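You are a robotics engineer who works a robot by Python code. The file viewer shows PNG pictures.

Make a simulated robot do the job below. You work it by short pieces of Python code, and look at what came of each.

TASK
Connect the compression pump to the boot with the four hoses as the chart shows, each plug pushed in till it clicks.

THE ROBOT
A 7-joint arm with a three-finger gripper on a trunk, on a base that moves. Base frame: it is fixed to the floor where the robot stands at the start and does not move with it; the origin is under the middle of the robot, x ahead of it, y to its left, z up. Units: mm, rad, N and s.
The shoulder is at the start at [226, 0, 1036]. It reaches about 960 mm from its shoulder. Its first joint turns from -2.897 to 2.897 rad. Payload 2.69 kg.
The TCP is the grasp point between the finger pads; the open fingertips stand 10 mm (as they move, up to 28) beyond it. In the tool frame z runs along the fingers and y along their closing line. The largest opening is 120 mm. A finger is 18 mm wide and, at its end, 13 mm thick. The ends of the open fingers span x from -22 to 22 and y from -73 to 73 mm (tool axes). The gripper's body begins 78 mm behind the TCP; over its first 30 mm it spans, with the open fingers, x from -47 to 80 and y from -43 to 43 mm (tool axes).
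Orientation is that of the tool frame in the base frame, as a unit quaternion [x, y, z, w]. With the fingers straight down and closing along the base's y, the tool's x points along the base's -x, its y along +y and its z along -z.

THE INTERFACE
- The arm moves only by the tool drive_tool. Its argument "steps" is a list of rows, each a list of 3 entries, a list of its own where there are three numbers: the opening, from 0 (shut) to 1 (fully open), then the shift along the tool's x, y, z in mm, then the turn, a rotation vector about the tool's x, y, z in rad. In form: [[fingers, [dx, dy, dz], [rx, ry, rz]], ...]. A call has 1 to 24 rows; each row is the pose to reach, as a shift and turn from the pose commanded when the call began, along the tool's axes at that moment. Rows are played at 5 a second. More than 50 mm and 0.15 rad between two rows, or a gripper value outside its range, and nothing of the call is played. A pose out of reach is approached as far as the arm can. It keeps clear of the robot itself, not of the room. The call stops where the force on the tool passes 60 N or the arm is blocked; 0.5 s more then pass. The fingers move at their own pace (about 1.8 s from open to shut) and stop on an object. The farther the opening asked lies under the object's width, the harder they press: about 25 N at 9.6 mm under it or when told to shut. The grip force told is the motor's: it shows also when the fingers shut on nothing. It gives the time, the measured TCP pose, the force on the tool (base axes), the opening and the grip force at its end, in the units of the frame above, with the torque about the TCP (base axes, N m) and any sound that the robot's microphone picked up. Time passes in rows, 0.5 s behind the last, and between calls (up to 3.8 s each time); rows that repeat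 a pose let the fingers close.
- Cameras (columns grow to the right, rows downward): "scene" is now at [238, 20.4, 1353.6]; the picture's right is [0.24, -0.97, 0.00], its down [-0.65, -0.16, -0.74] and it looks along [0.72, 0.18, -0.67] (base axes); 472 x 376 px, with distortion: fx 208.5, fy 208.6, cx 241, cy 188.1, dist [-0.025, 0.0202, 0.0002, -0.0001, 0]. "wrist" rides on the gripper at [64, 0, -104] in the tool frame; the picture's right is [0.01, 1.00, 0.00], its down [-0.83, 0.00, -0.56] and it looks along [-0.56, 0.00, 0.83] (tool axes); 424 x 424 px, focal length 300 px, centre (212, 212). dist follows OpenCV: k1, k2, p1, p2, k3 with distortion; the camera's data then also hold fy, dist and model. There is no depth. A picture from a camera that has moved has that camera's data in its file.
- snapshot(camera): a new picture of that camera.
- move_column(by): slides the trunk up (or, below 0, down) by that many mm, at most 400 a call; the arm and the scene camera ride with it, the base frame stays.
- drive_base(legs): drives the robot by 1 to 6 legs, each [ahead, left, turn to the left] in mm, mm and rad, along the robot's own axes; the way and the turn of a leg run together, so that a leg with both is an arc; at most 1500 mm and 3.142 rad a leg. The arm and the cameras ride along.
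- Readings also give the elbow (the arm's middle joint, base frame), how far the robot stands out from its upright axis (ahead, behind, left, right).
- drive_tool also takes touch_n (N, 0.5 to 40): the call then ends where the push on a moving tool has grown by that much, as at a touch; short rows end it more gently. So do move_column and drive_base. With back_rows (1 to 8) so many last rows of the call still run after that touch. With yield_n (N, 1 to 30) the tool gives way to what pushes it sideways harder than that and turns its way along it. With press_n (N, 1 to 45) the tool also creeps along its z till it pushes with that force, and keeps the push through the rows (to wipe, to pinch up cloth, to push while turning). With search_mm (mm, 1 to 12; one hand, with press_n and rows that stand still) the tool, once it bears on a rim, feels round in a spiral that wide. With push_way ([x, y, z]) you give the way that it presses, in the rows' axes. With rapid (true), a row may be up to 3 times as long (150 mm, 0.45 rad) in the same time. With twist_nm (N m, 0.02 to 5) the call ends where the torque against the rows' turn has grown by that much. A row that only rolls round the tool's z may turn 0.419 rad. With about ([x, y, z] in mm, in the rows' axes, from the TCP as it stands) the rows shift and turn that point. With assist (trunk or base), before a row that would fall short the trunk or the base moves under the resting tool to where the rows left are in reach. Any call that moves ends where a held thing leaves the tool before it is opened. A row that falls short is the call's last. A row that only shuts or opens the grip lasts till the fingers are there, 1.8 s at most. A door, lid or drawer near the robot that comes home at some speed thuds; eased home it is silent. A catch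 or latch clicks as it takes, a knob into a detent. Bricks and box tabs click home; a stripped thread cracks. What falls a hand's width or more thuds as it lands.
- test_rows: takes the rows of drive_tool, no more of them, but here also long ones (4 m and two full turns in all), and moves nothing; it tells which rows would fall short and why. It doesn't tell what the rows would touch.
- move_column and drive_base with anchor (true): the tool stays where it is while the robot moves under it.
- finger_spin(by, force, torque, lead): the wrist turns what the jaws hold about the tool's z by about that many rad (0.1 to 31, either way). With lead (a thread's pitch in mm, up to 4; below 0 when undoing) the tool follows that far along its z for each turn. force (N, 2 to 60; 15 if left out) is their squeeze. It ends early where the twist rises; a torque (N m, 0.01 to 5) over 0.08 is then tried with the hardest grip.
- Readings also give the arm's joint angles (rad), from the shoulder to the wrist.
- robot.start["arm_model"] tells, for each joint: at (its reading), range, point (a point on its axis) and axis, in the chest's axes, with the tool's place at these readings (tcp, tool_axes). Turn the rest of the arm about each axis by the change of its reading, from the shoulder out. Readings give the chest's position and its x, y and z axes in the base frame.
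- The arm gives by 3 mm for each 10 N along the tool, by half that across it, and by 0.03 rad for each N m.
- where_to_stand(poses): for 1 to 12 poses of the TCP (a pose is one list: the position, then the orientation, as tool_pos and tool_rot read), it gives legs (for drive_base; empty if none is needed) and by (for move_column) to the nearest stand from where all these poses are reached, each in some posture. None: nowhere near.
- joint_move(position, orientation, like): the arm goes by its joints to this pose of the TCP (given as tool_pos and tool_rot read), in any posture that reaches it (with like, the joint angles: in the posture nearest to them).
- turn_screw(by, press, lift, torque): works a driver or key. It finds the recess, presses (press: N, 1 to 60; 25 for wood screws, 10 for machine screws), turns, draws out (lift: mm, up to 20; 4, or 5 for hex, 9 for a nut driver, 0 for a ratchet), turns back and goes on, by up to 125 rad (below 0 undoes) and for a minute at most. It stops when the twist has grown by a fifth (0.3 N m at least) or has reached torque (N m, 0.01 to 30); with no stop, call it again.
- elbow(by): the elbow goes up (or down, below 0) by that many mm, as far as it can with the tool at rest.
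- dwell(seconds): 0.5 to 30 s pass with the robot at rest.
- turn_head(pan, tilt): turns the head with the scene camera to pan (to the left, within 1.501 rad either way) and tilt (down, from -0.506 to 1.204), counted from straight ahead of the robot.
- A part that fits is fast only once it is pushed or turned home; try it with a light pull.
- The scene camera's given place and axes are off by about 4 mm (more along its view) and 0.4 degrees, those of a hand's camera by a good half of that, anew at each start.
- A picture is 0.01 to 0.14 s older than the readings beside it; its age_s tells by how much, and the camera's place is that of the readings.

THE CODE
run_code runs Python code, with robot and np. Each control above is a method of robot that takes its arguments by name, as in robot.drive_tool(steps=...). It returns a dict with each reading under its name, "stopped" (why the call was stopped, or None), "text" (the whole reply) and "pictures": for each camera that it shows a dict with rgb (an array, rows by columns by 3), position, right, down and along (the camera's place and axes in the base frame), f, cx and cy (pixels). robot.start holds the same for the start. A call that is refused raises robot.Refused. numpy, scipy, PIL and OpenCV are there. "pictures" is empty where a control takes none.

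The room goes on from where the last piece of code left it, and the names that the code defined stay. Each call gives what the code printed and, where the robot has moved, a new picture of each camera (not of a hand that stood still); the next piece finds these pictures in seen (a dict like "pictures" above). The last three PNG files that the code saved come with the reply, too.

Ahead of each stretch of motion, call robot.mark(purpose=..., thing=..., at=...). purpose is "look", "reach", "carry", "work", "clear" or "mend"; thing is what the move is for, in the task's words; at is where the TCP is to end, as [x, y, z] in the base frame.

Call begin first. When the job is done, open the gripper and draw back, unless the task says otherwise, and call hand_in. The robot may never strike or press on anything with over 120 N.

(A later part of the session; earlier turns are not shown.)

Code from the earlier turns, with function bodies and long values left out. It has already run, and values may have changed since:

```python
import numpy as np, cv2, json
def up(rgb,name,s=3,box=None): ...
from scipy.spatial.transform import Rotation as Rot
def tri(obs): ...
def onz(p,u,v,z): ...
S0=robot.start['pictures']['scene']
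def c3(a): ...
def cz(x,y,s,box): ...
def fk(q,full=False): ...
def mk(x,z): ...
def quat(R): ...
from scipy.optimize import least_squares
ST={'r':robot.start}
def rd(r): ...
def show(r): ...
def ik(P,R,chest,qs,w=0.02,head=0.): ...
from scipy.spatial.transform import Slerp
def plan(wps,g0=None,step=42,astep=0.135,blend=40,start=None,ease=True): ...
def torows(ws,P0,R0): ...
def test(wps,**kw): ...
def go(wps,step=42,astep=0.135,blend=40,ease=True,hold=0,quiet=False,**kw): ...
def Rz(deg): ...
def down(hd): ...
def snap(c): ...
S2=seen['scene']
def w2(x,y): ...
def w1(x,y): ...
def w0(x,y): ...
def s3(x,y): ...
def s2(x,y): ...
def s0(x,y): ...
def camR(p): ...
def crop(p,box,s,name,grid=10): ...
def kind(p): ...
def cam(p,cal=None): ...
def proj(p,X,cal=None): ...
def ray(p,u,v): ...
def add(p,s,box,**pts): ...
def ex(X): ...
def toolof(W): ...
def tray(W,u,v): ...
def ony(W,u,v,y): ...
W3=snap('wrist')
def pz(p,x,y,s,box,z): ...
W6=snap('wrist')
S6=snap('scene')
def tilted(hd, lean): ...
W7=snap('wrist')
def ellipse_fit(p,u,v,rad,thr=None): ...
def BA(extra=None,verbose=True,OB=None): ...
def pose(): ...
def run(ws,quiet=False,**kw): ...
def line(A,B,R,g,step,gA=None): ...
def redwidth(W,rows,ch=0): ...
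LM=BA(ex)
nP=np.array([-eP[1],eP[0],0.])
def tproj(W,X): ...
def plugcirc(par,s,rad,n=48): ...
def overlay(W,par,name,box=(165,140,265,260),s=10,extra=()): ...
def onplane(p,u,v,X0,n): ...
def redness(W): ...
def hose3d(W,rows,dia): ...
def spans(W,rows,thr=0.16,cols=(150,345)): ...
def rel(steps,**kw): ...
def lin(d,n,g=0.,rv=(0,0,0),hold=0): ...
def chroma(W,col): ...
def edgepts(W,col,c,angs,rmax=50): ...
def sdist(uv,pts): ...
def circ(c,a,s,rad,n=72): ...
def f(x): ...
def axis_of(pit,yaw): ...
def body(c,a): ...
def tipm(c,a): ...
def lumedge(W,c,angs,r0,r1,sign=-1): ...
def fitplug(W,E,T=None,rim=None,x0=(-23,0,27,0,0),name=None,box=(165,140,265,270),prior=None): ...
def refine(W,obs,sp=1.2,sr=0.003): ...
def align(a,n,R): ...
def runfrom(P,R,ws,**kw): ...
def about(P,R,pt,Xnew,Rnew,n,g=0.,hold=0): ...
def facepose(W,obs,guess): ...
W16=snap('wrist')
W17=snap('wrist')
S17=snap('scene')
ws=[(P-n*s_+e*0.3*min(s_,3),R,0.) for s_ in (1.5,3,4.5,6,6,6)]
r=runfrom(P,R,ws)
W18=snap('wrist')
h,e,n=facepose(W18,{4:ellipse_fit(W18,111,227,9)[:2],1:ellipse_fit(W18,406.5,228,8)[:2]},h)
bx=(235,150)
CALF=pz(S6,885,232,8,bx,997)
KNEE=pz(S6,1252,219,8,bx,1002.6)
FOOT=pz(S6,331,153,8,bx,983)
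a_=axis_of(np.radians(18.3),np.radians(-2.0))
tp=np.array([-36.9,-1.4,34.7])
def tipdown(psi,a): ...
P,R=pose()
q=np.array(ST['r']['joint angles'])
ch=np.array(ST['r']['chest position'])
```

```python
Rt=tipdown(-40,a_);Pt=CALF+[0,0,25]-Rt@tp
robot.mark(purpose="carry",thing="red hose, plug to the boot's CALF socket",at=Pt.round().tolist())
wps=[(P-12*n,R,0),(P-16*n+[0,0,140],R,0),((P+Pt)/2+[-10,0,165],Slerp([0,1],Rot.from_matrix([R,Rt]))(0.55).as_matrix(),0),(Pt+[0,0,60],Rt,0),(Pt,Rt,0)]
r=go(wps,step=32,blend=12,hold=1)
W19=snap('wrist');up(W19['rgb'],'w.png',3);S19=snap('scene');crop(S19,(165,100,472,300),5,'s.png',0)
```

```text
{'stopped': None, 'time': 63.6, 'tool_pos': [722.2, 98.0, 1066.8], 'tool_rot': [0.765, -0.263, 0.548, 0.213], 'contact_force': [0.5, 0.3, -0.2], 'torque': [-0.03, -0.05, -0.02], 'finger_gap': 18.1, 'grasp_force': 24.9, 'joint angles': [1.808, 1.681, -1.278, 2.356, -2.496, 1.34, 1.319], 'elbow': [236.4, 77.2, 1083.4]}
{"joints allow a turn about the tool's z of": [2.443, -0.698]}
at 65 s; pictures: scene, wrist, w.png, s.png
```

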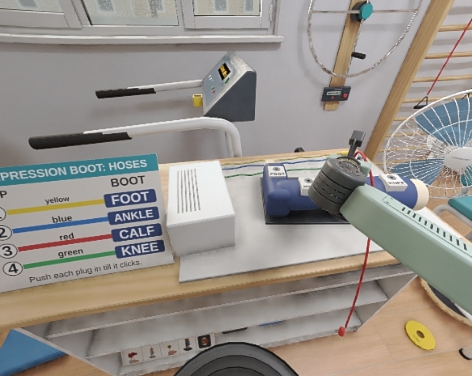

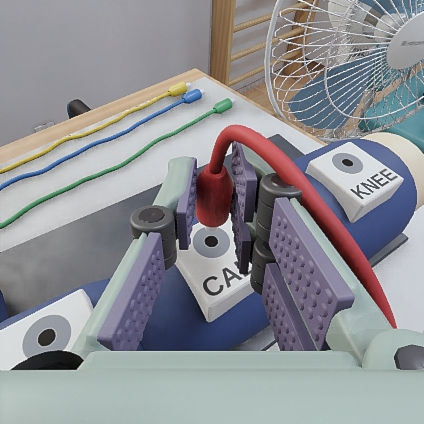

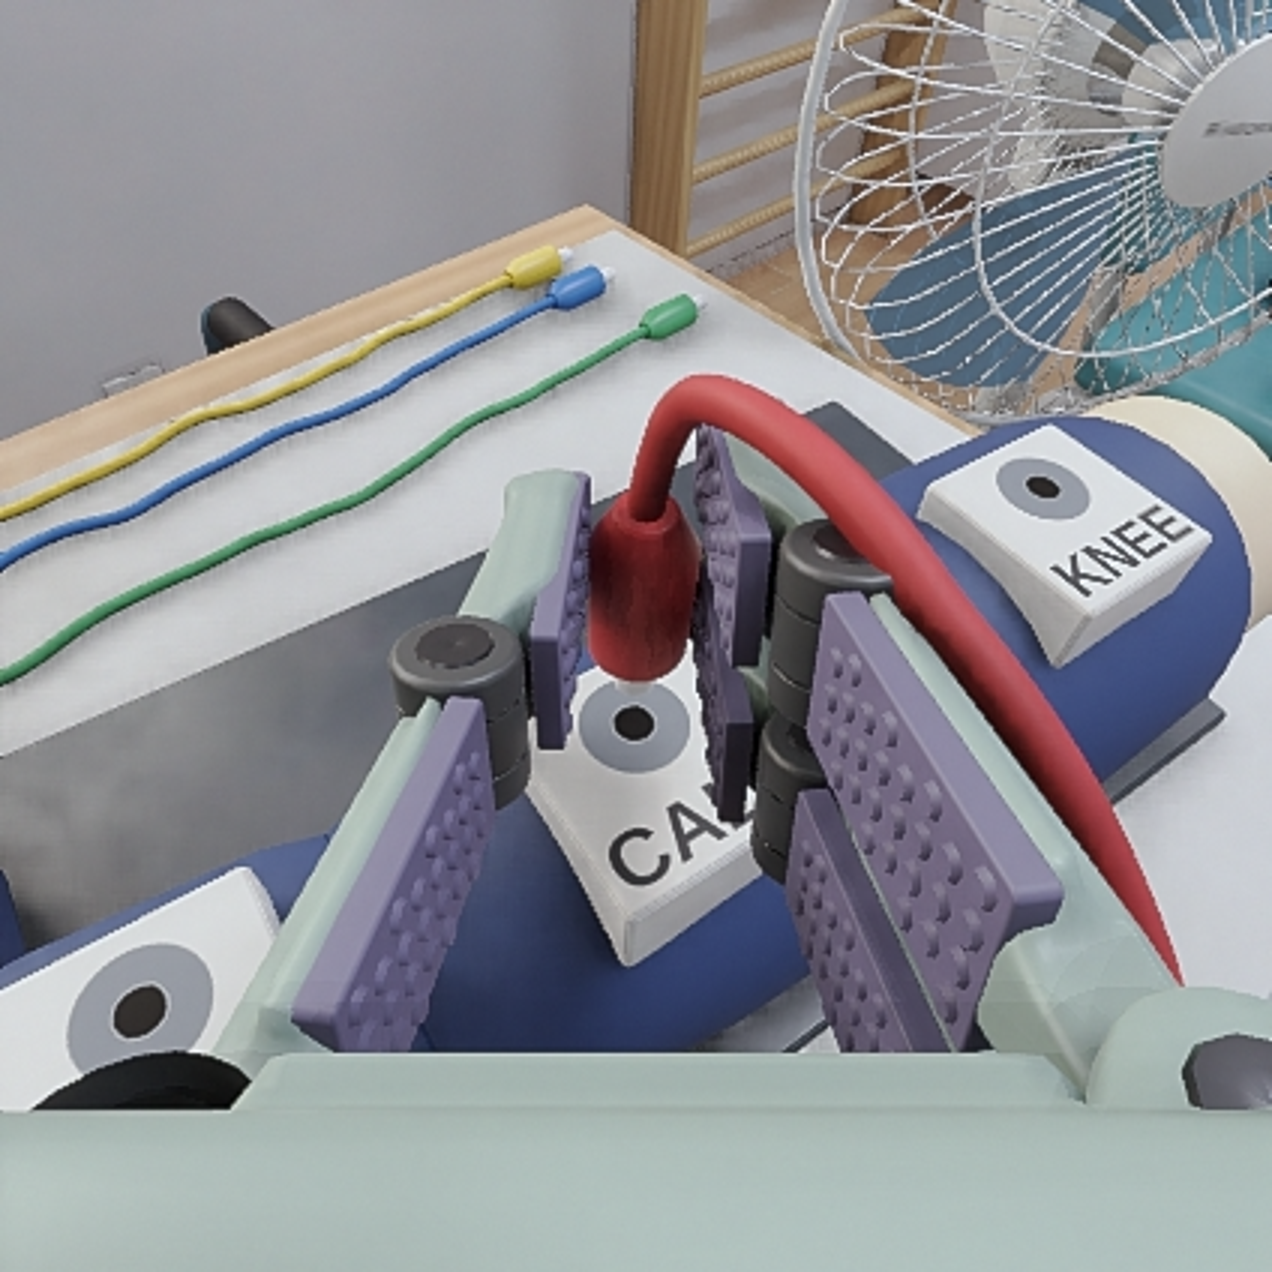

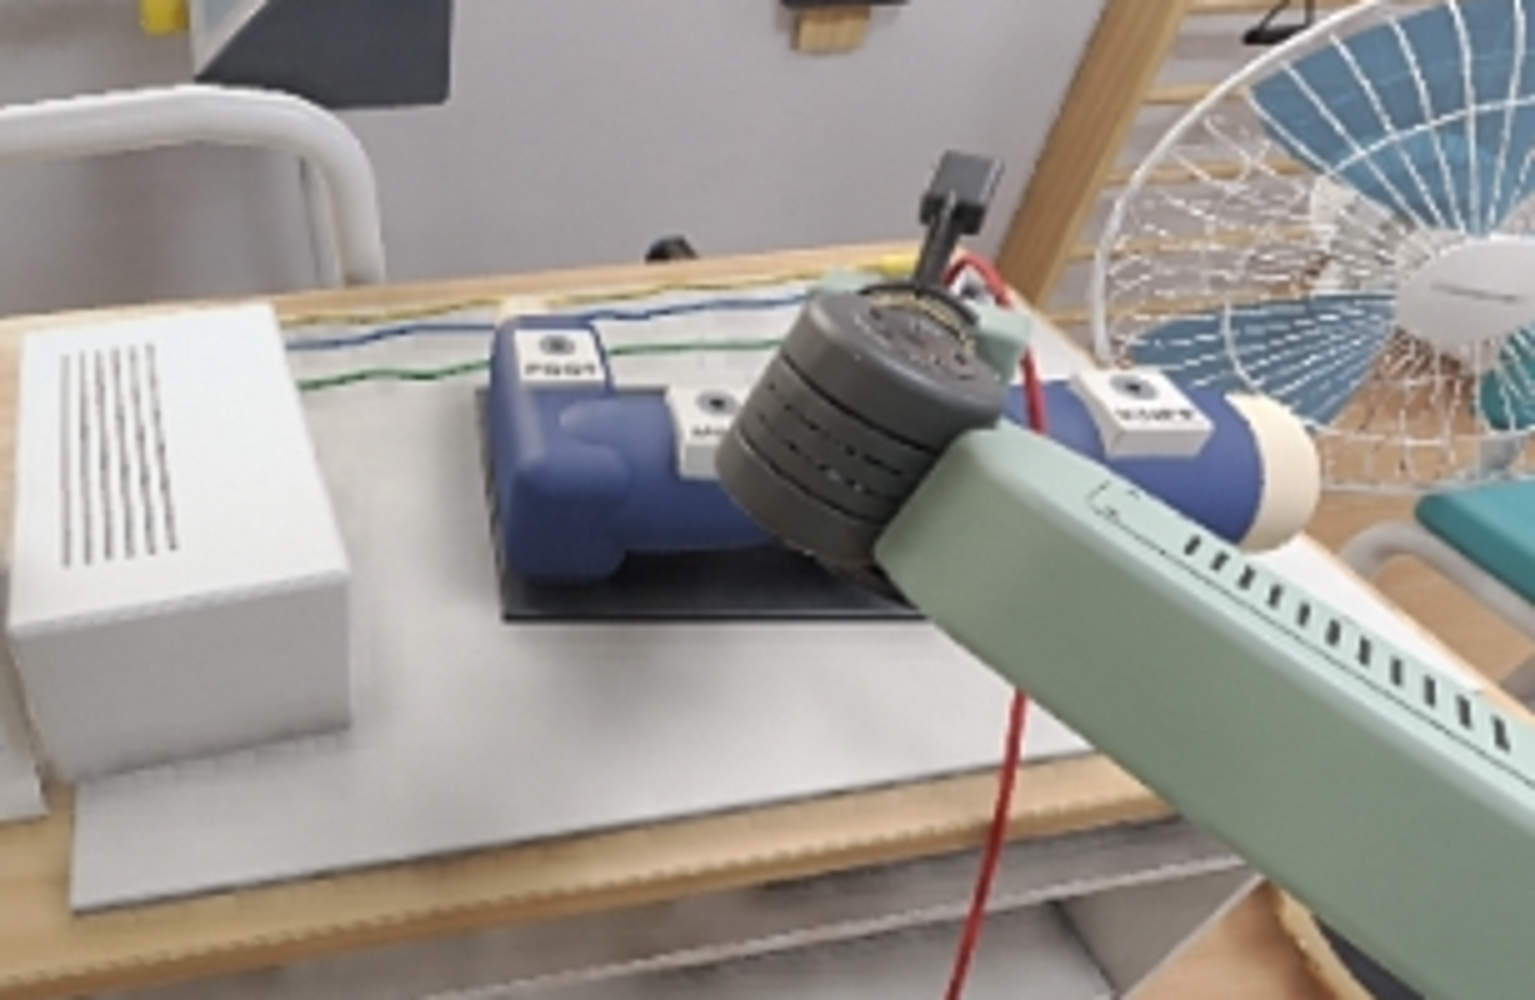

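```python
def ringfit(W,u,v,r0,r1,angs,normal,guess,rad=None,sign=1):
    E=lumedge(W,(u,v),angs,r0,r1,sign=sign)
    def f(x): return sdist(proj(W,circ(x[:3],normal,0,x[3] if rad is None else rad,120)),E)/0.25
    return E,f
# ring radius from the pump (pitch known) : W15 socket 4, W11 socket 1
def ringr(W,c,nrm,r0,r1,angs):
    uv=proj(W,c);E=lumedge(W,uv,angs,r0,r1,sign=1);X=np.array([onplane(W,u,v,c,nrm) for u,v in E]);d=np.linalg.norm(X-X.mean(0),axis=1);return np.median(d),d.std()
print(ringr(W6,LM['s2'],nP,6,13,range(0,360,15)),ringr(W6,LM['s3'],nP,6,13,range(0,360,15)))
print(ringr(W3,LM['ankle'],np.array([0,0,1.]),14,26,range(0,360,15)))
crop(W19,(165,150,265,280),9,'c.png')
for nm,u,v in (('calf',211.3,241),('ankle',46.7,337.5),('knee',347.5,162.3)): print(nm,np.round(ellipse_fit(W19,u,v,10),2))
```

```text
(np.float64(12.025295800950179), np.float64(0.29625740123581507)) (np.float64(11.991373902956132), np.float64(0.22808692394772537))
(np.float64(11.968184164952795), np.float64(0.6014386332801199))
calf [211.36 241.17  11.03  12.94]
ankle [ 46.66 337.38  13.82  19.12]
knee [347.7  162.46   6.24  11.27]
at 65 s; pictures: c.png
```

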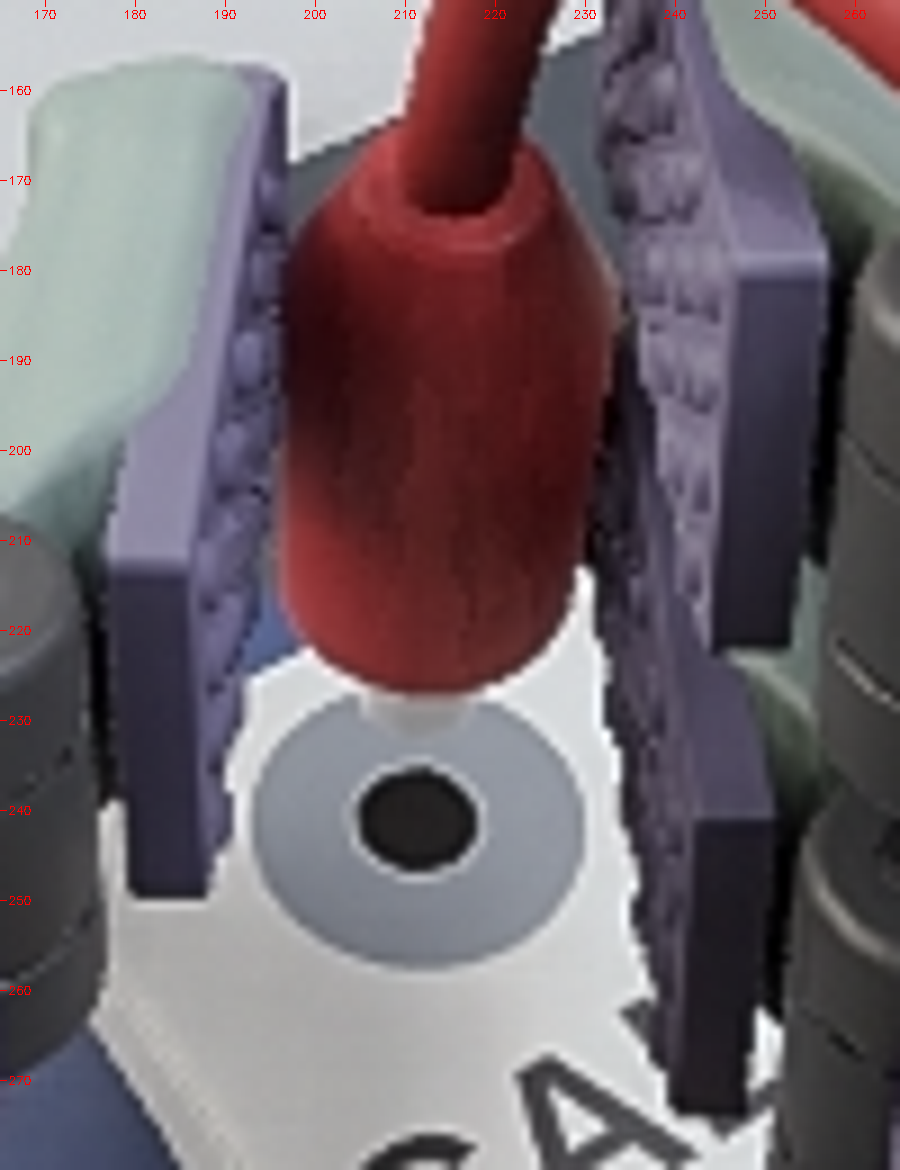

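```python
Z=np.array([0,0,1.])
def ring(W,uv,r0,r1,angs,guess,nrm=Z,free=False,hole=None):
    E=lumedge(W,uv,angs,r0,r1,sign=1)
    def f(x):
        nn=nrm+(np.array([x[3],x[4],0]) if free else 0);nn=nn/np.linalg.norm(nn)
        res=[sdist(proj(W,circ(x[:3],nn,0,12.,120)),E)/0.25,x[3:]/0.3]
        if hole is not None: res.append((proj(W,x[:3])-hole)/0.3)
        return np.concatenate(res)
    s=least_squares(f,np.r_[guess,0,0],loss='soft_l1',x_scale=[1,1,1,.02,.02]);sd=np.sqrt(np.diag(np.linalg.inv(s.jac.T@s.jac)))
    print('ring',s.x[:3].round(1),sd[:3].round(1),'tilt',s.x[3:].round(3),'rms',np.std(s.fun).round(2));return s.x[:3]
hc=ring(W19,(211.4,241.5),11,22,range(-130,131,10),CALF);ring(W19,(211.4,241.5),11,22,range(-130,131,10),CALF,free=True)
ring(W19,(347.7,162.5),7.5,19,range(0,360,10),KNEE,free=True)
ring(W3,(209.6,158.3),14,26,range(0,360,10),LM['ankle'],free=True)
E=edgepts(W19,'red',(214,198),list(range(-164,157,8)));T=lumedge(W19,(211.3,227),range(-50,51,20),2,7)
c,a=fitplug(W19,E,T,x0=(-22,0,31,.3,0),name='b.png')
P,R=toolof(W19);print('hole in tool',R.T@(hc-P))
```

```text
ring [740.9  77.7 999.5] [0.2 0.2 0.6] tilt [0. 0.] rms 0.38
ring [740.9  77.8 999.6] [0.4 0.3 0.8] tilt [-0.005 -0.007] rms 0.35
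ring [ 728.3  -51.1 1004.9] [0.4 1.3 1.1] tilt [ 0.005 -0.007] rms 0.41
ring [756.5 230.1 993. ] [0.  0.2 0.6] tilt [0.001 0.011] rms 0.36
front [-23.3  -0.6  31.8] pitch 24.4 yaw -2.6 sd [0.6 0.1 0.7] [0.6 0.3] tip [-36.4  -1.3  37.8] [211.2 225.5] rms 2.48
hole in tool [-55.13040008  -1.09099954  46.19569884]
at 65 s; pictures: b.png
```

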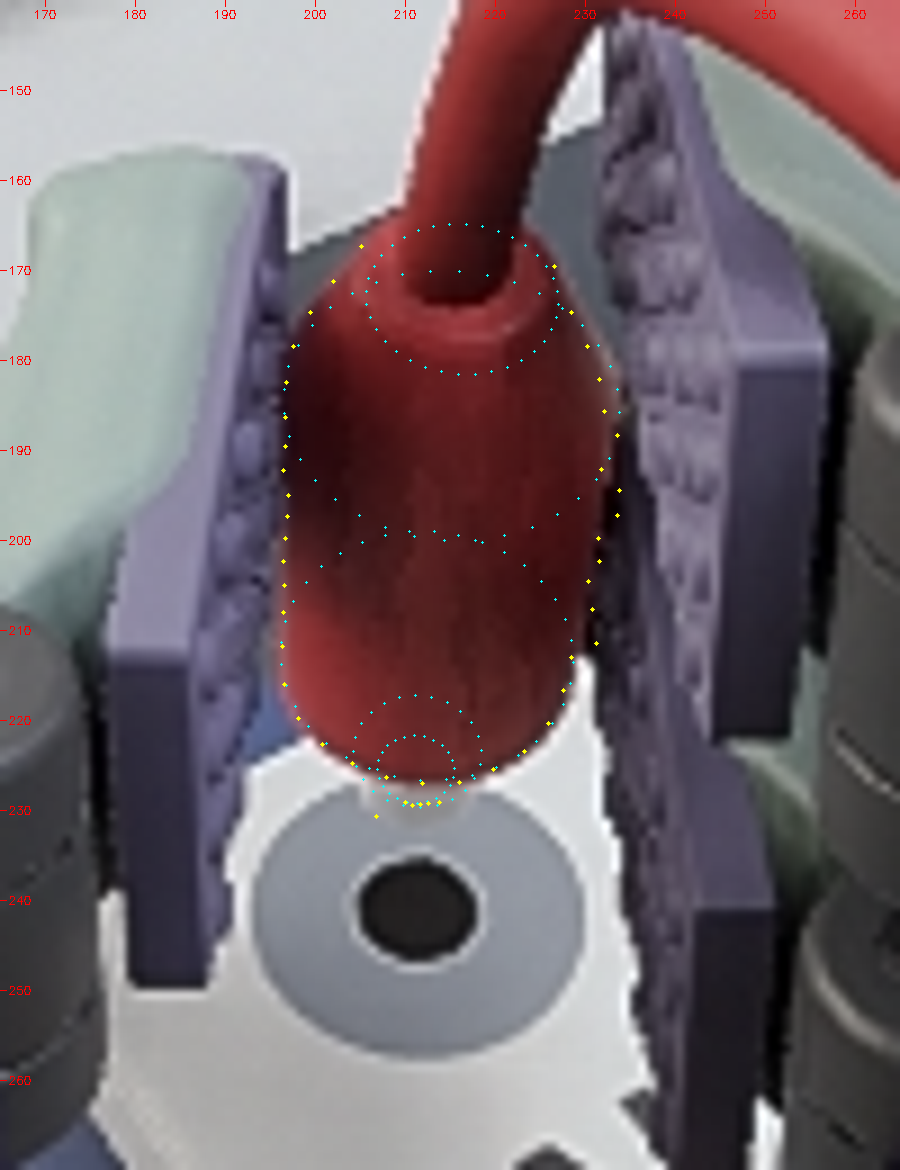

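```python
a_=axis_of(np.radians(19),np.radians(-1.8));tp1=np.array([-28.1,-1.1,32.8]);Rn=align(a_,-Z,R)
robot.mark(purpose="work",thing="red hose, plug into the CALF socket",at=(hc-Rn@tp1-5*Z).round().tolist())
ws=about(P,R,tp1,hc+14*Z,Rn,3);Pn=ws[-1][0]
ws+=[(Pn-Z*s_,Rn,0.) for s_ in (3,6,9,12,14,16,18)];ws+=[ws[-1]]*2
r=runfrom(P,R,ws)
W20=snap('wrist');crop(W20,(165,150,265,280),9,'c.png')
```

```text
{'stopped': None, 'time': 67.0, 'tool_pos': [725.0, 92.9, 1037.1], 'tool_rot': [0.766, -0.267, 0.546, 0.209], 'contact_force': [0.7, -0.6, 7.2], 'torque': [-0.07, -0.12, -0.01], 'finger_gap': 18.1, 'grasp_force': 24.8, 'joint angles': [1.808, 1.644, -1.351, 2.36, -2.569, 1.319, 1.342], 'elbow': [235.7, 73.3, 1068.7]}
{'mean force': [0.77, 0.1, 6.41], "joints allow a turn about the tool's z of": [2.269, -0.698]}
at 67 s; pictures: scene, wrist, c.png
```

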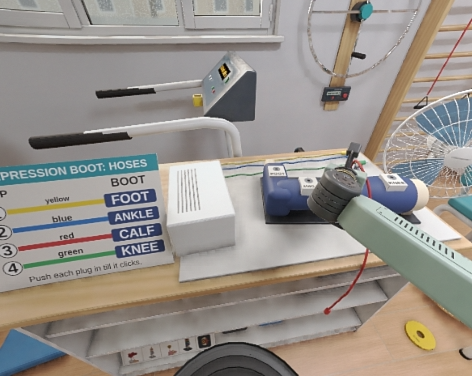

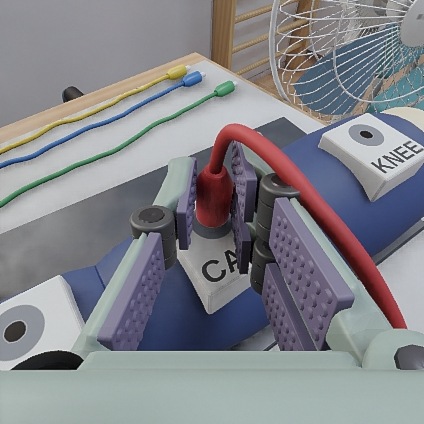

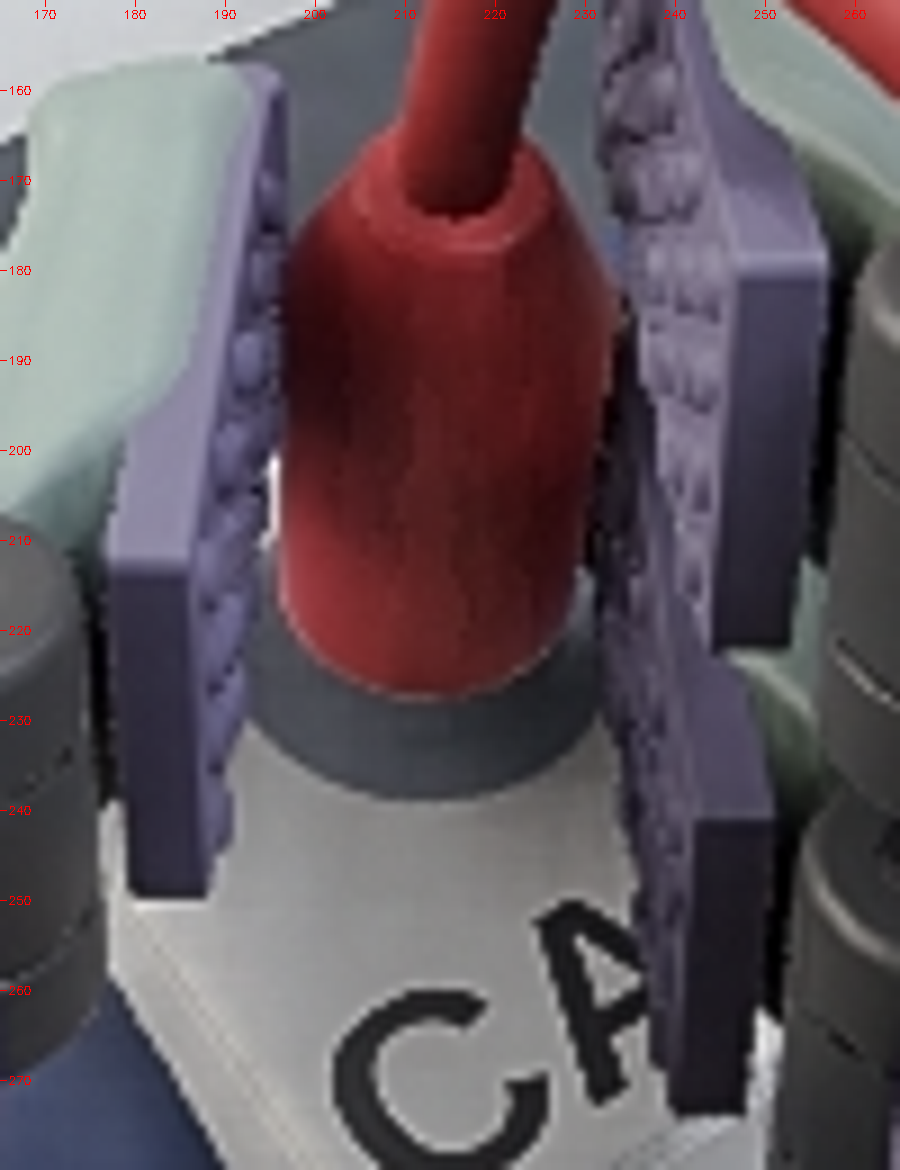

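```python
from scipy.ndimage import gaussian_filter1d as g1
def depthpx(W,col=213):
    im=W['rgb'].astype(float)[:,col-3:col+3].mean(1);t=np.arange(218,250,0.1)
    rd_=np.interp(t,np.arange(424)+.5,im[:,0]-im[:,1]);lu=np.interp(t,np.arange(424)+.5,im.mean(1))
    p=t[np.argmin(g1(rd_,6,order=1))];g=g1(lu,6,order=1);g[t<p+2.5]=0;return round(p,1),round(t[np.argmax(g)],1)
print(depthpx(W20));log=[]
STD={'stopped','time','tool_pos','tool_rot','contact_force','torque','finger_gap','grasp_force','joint angles','elbow','text','pictures','trunk travel left (down, up)','robot x, y, heading','stands out','chest position','chest axes','head pan, tilt','mean force',"joints allow a turn about the tool's z of"}
dn=(Rn.T@-Z)
for i in range(7):
    r=rd(robot.drive_tool(steps=[[0,(dn*2.2).tolist(),[0,0,0]]]));W=snap('wrist');log.append(W)
    ext={k:v for k,v in r.items() if k not in STD}
    print(i,r['contact_force'],r['tool_pos'],depthpx(W),ext)
    if ext or r['contact_force'][2]>27: break
print(r['text']);crop(W,(165,150,265,280),9,'c.png')
```

```text
(np.float64(227.3), np.float64(239.0))
0 [0.5, -0.9, 9.4] [725.4, 92.4, 1036.4] (np.float64(227.2), np.float64(238.5)) {}
1 [1.7, -0.7, 10.8] [725.1, 92.4, 1035.2] (np.float64(227.1), np.float64(237.9)) {}
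2 [2.4, 0.3, 9.8] [725.5, 92.9, 1033.0] (np.float64(227.2), np.float64(234.0)) {'heard': 'snap'}
time: 72.4
tool_pos: [725.5, 92.9, 1033.0]
tool_rot: [0.765, -0.267, 0.548, 0.21]
contact_force: [2.4, 0.3, 9.8]
torque: [-0.14, -0.24, 0.02]
finger_gap: 18.1
grasp_force: 25.0
joint angles: [1.808, 1.634, -1.365, 2.365, -2.592, 1.318, 1.347]
elbow: [234.7, 73.9, 1063.3]
joints allow a turn about the tool's z of: [2.269, -0.698]
trunk travel left (down, up): [-612.0, 1.0]
robot x, y, heading: [57.6, 432.5, -0.007]
stands out: [701.0, 306.0, 306.0, 426.0]
chest position: [186.6, 431.4, 1033.5]
chest axes: [[1.0, -0.0029, 0.0005], [0.0029, 1.0, -0.0003], [-0.0005, 0.0003, 1.0]]
head pan, tilt: [-0.099, 0.702]
heard: snap
at 72 s; pictures: scene, wrist, c.png
```

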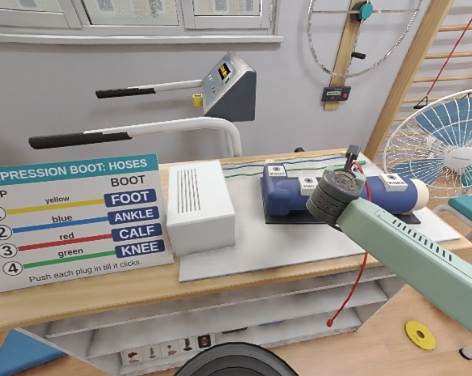

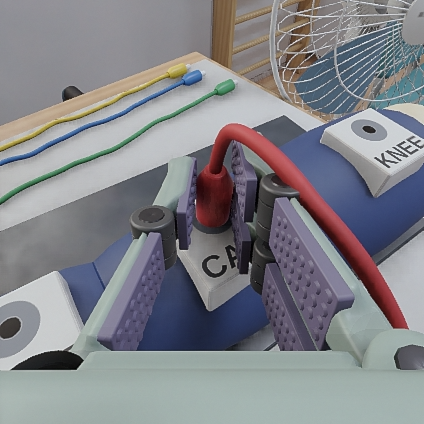

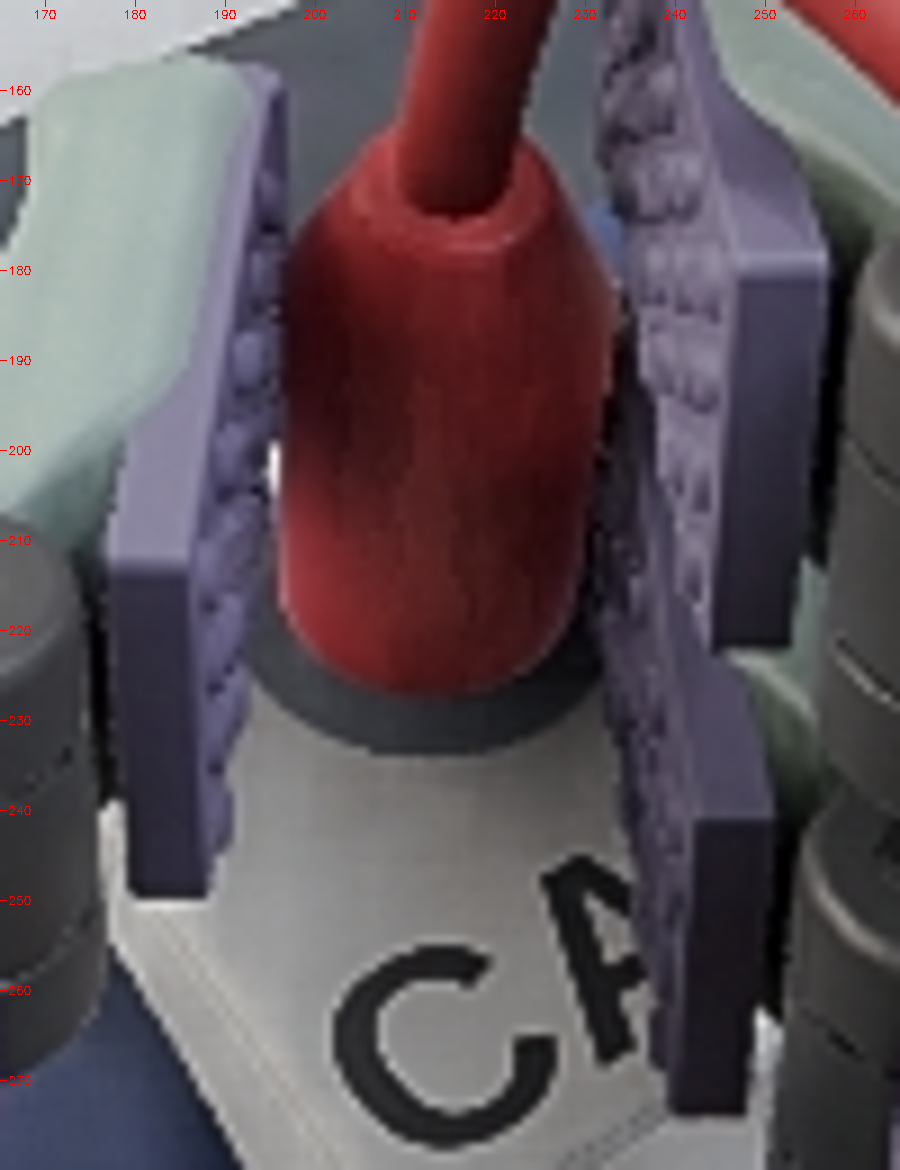

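```python
robot.mark(purpose="work",thing="red hose plug in CALF, light pull to check it",at=[725,93,1035])
r=rel(lin(-dn*10,4,hold=2));W21=snap('wrist');print(depthpx(W21),r.get('heard'))
```

```text
{'stopped': None, 'time': 73.7, 'tool_pos': [725.3, 92.2, 1034.9], 'tool_rot': [0.772, -0.269, 0.537, 0.207], 'contact_force': [-2.3, 1.3, -10.2], 'torque': [0.17, 0.2, 0.02], 'finger_gap': 18.1, 'grasp_force': 25.3, 'joint angles': [1.805, 1.646, -1.342, 2.353, -2.541, 1.325, 1.332], 'elbow': [235.6, 73.4, 1071.2]}
{'mean force': [-1.42, 1.41, -10.18], "joints allow a turn about the tool's z of": [2.269, -0.698]}
(np.float64(227.1), np.float64(237.0)) None
at 74 s; pictures: scene, wrist
```

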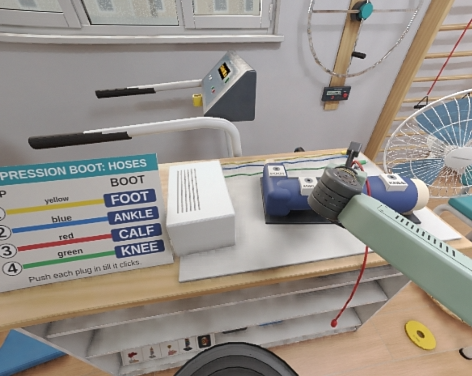

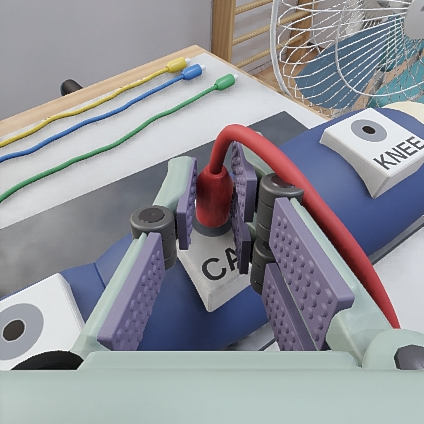

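```python
robot.mark(purpose="clear",thing="red hose plug in CALF",at=[675,135,1065])
d=dn*7.0
steps=[[0,(d*.5).tolist(),[0,0,0]],[0,d.tolist(),[0,0,0]],[0,d.tolist(),[0,0,0]],[0.27,d.tolist(),[0,0,0]]]
r=rel(steps);Wa=snap('wrist');print(depthpx(Wa))
r=rel([[0.27,[3,0,-12],[0,0,0]],[0.27,[5,-2,-35],[0,0,0]],[0.27,[8,-8,-60],[0,0,0]]])
W22=snap('wrist');S22=snap('scene');up(W22['rgb'],'w.png',2.5);crop(S22,(100,100,472,376),4,'s.png',0)
```

```text
{'stopped': None, 'time': 74.9, 'tool_pos': [727.5, 91.4, 1031.4], 'tool_rot': [0.769, -0.267, 0.542, 0.208], 'contact_force': [-0.2, 0.3, 0.8], 'torque': [0.01, 0.01, 0.01], 'finger_gap': 32.5, 'grasp_force': 0.1, 'joint angles': [1.801, 1.635, -1.36, 2.356, -2.576, 1.323, 1.339], 'elbow': [235.7, 73.8, 1065.1]}
{'mean force': [-0.44, 0.65, 0.22], "joints allow a turn about the tool's z of": [2.269, -0.698]}
(np.float64(225.8), np.float64(235.9))
{'stopped': None, 'time': 75.9, 'tool_pos': [691.2, 136.6, 1059.8], 'tool_rot': [0.769, -0.267, 0.543, 0.208], 'contact_force': [0.2, 0.0, -0.2], 'torque': [0.01, 0.01, 0.01], 'finger_gap': 32.5, 'grasp_force': 0.1, 'joint angles': [1.834, 1.681, -1.244, 2.494, -2.463, 1.438, 1.381], 'elbow': [222.4, 75.4, 1085.6]}
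{"joints allow a turn about the tool's z of": [2.443, -0.698]}
at 76 s; pictures: scene, wrist, w.png, s.png
```

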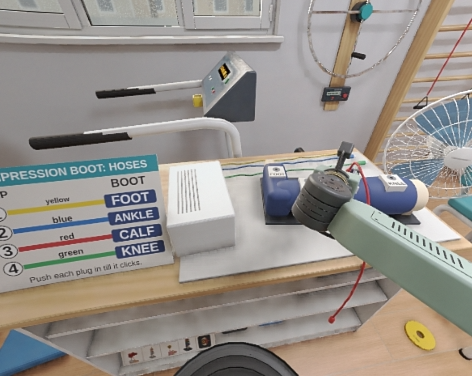

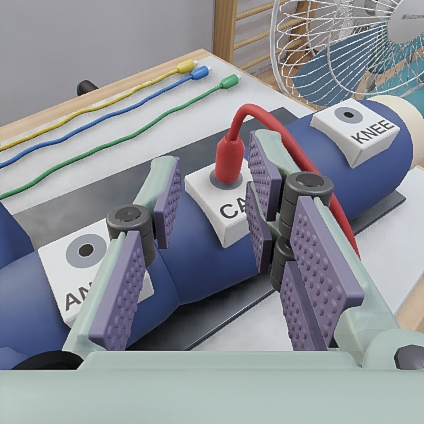

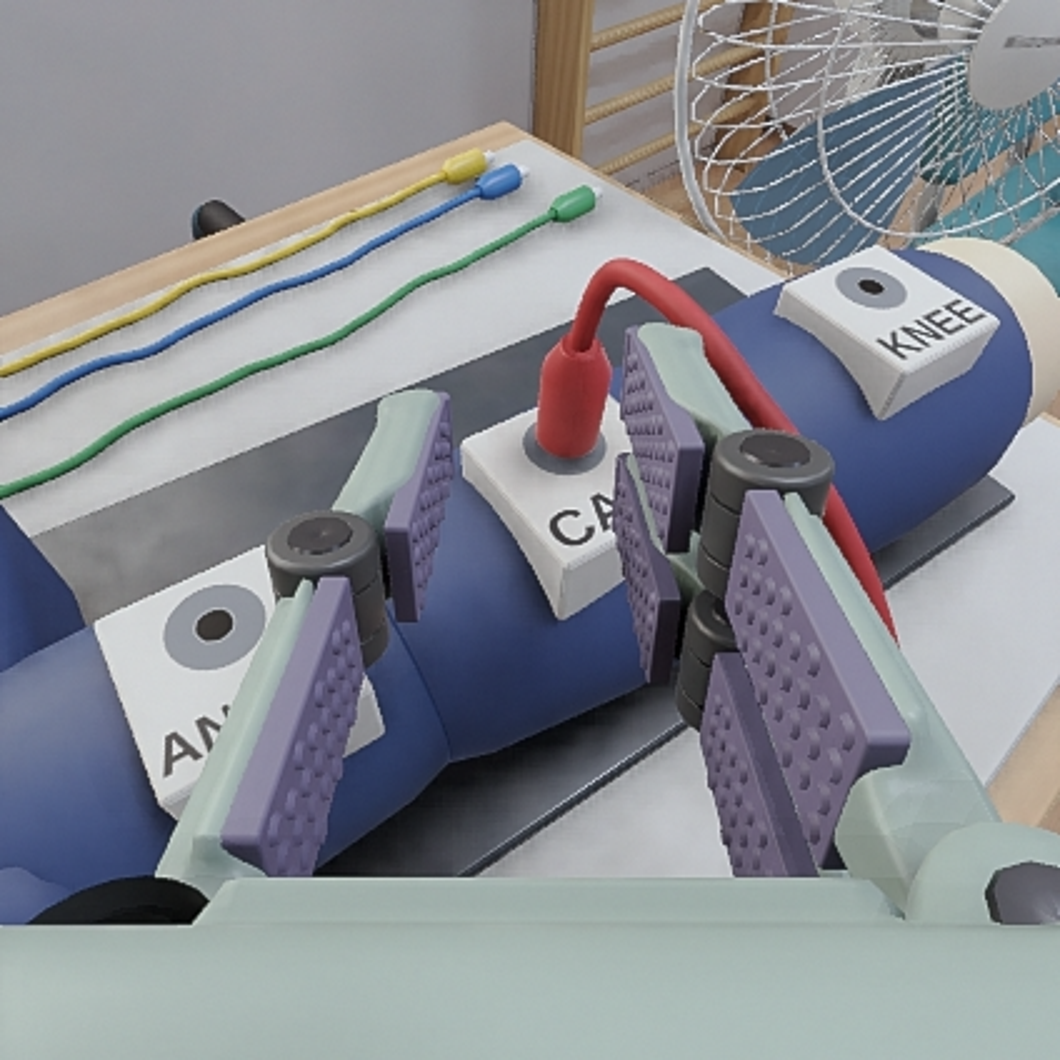

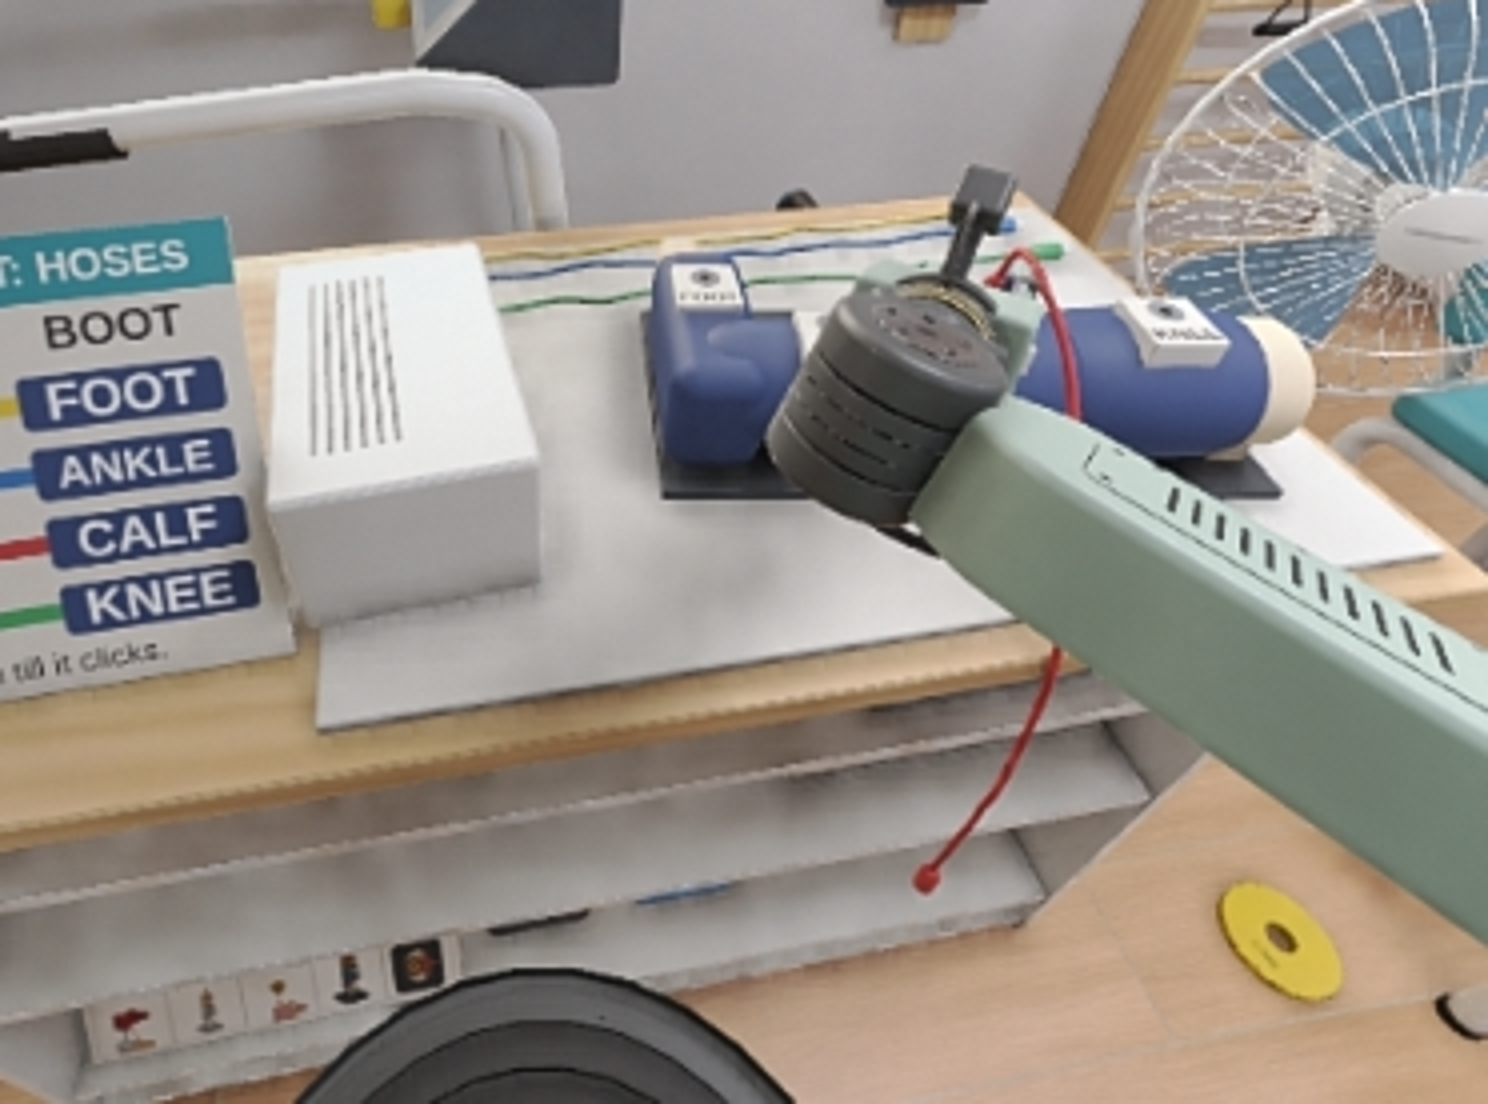

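```python
P,R=pose();Rv=down(-75)
wps=[(P+[-15,45,45],R,0.2),([690,330,1120],Slerp([0,1],Rot.from_matrix([R,Rv]))(0.55).as_matrix(),0.1),([690,500,1075],Rv,0.05)]
test(wps,blend=30)
qq=np.array(ST['r']['joint angles']);ch=np.array(ST['r']['chest position'])
for w in plan(wps,blend=30): qq,er,an,el=ik(w[0],w[1],ch,qq)
print(qq.round(2),er,el.round())
print('chart top right',tri([(S0,318/3,337/3),(S22,229/4+100,217/4+100),(S2,0.1,100)][:2]),'bottom',tri([(S0,332/3,598/3),(S22,296/4+100,652/4+100),(W7,575/3,762/3)]))
```

```text
13 rows; every row is in reach
[ 0.87  1.99 -1.13  1.84 -1.03  1.84  2.44] 6.681914015942647e-06 [ 517.  203. 1197.]
chart top right (array([ 745.5,  577.2, 1104.6]), [0.1, 0.1]) bottom (array([607.7, 567.6, 861.3]), [1.5, 1.0, 0.9])
at 78 s; pictures: scene, wrist
```

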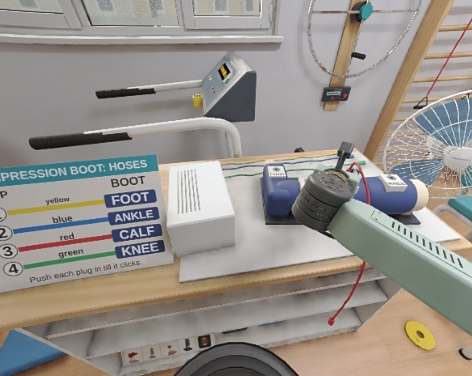

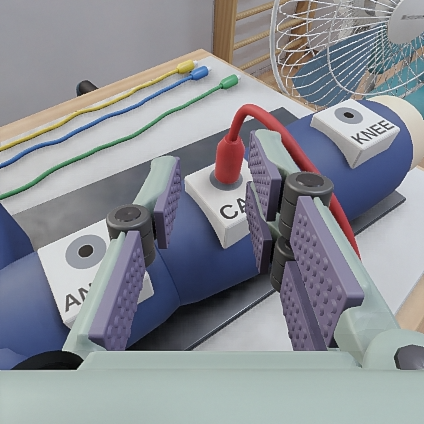

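```python
robot.mark(purpose="mend",thing="pump, to ease it back from the chart",at=[830,520,1075])
wps=[(P+[-15,45,45],R,0.27),([690,330,1120],Slerp([0,1],Rot.from_matrix([R,Rv]))(0.55).as_matrix(),0.27),([690,495,1075],Rv,0.27)]
r=go(wps,blend=30)
r=rd(robot.drive_base(legs=[[140,20,0]]));show(r);print(r['robot x, y, heading'],r['chest position'])
W23=snap('wrist');S23=snap('scene');up(W23['rgb'],'w.png',3);up(S23['rgb'],'s.png',3)
```

```text
{'stopped': None, 'time': 80.6, 'tool_pos': [689.8, 493.3, 1073.9], 'tool_rot': [0.792, -0.61, -0.002, 0.0], 'contact_force': [0.1, -0.5, 0.5], 'torque': [0.02, 0.02, 0.0], 'finger_gap': 32.5, 'grasp_force': 0.1, 'joint angles': [0.892, 1.983, -1.129, 1.843, -1.031, 1.843, 2.435], 'elbow': [512.9, 197.2, 1193.6]}
{"joints allow a turn about the tool's z of": [0.698, -5.411]}
{'stopped': None, 'time': 82.2, 'tool_pos': [832.5, 509.4, 1072.1], 'tool_rot': [0.791, -0.611, -0.002, -0.001], 'contact_force': [-0.3, -0.4, 0.0], 'torque': [0.0, 0.0, -0.01], 'finger_gap': 32.5, 'grasp_force': 0.0, 'joint angles': [0.894, 1.983, -1.127, 1.845, -1.031, 1.841, 2.433], 'elbow': [657.2, 214.8, 1192.8]}
[201.7, 445.7, -0.006] [329.8, 448.8, 1034.9]
at 82 s; pictures: scene, wrist, w.png, s.png
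```

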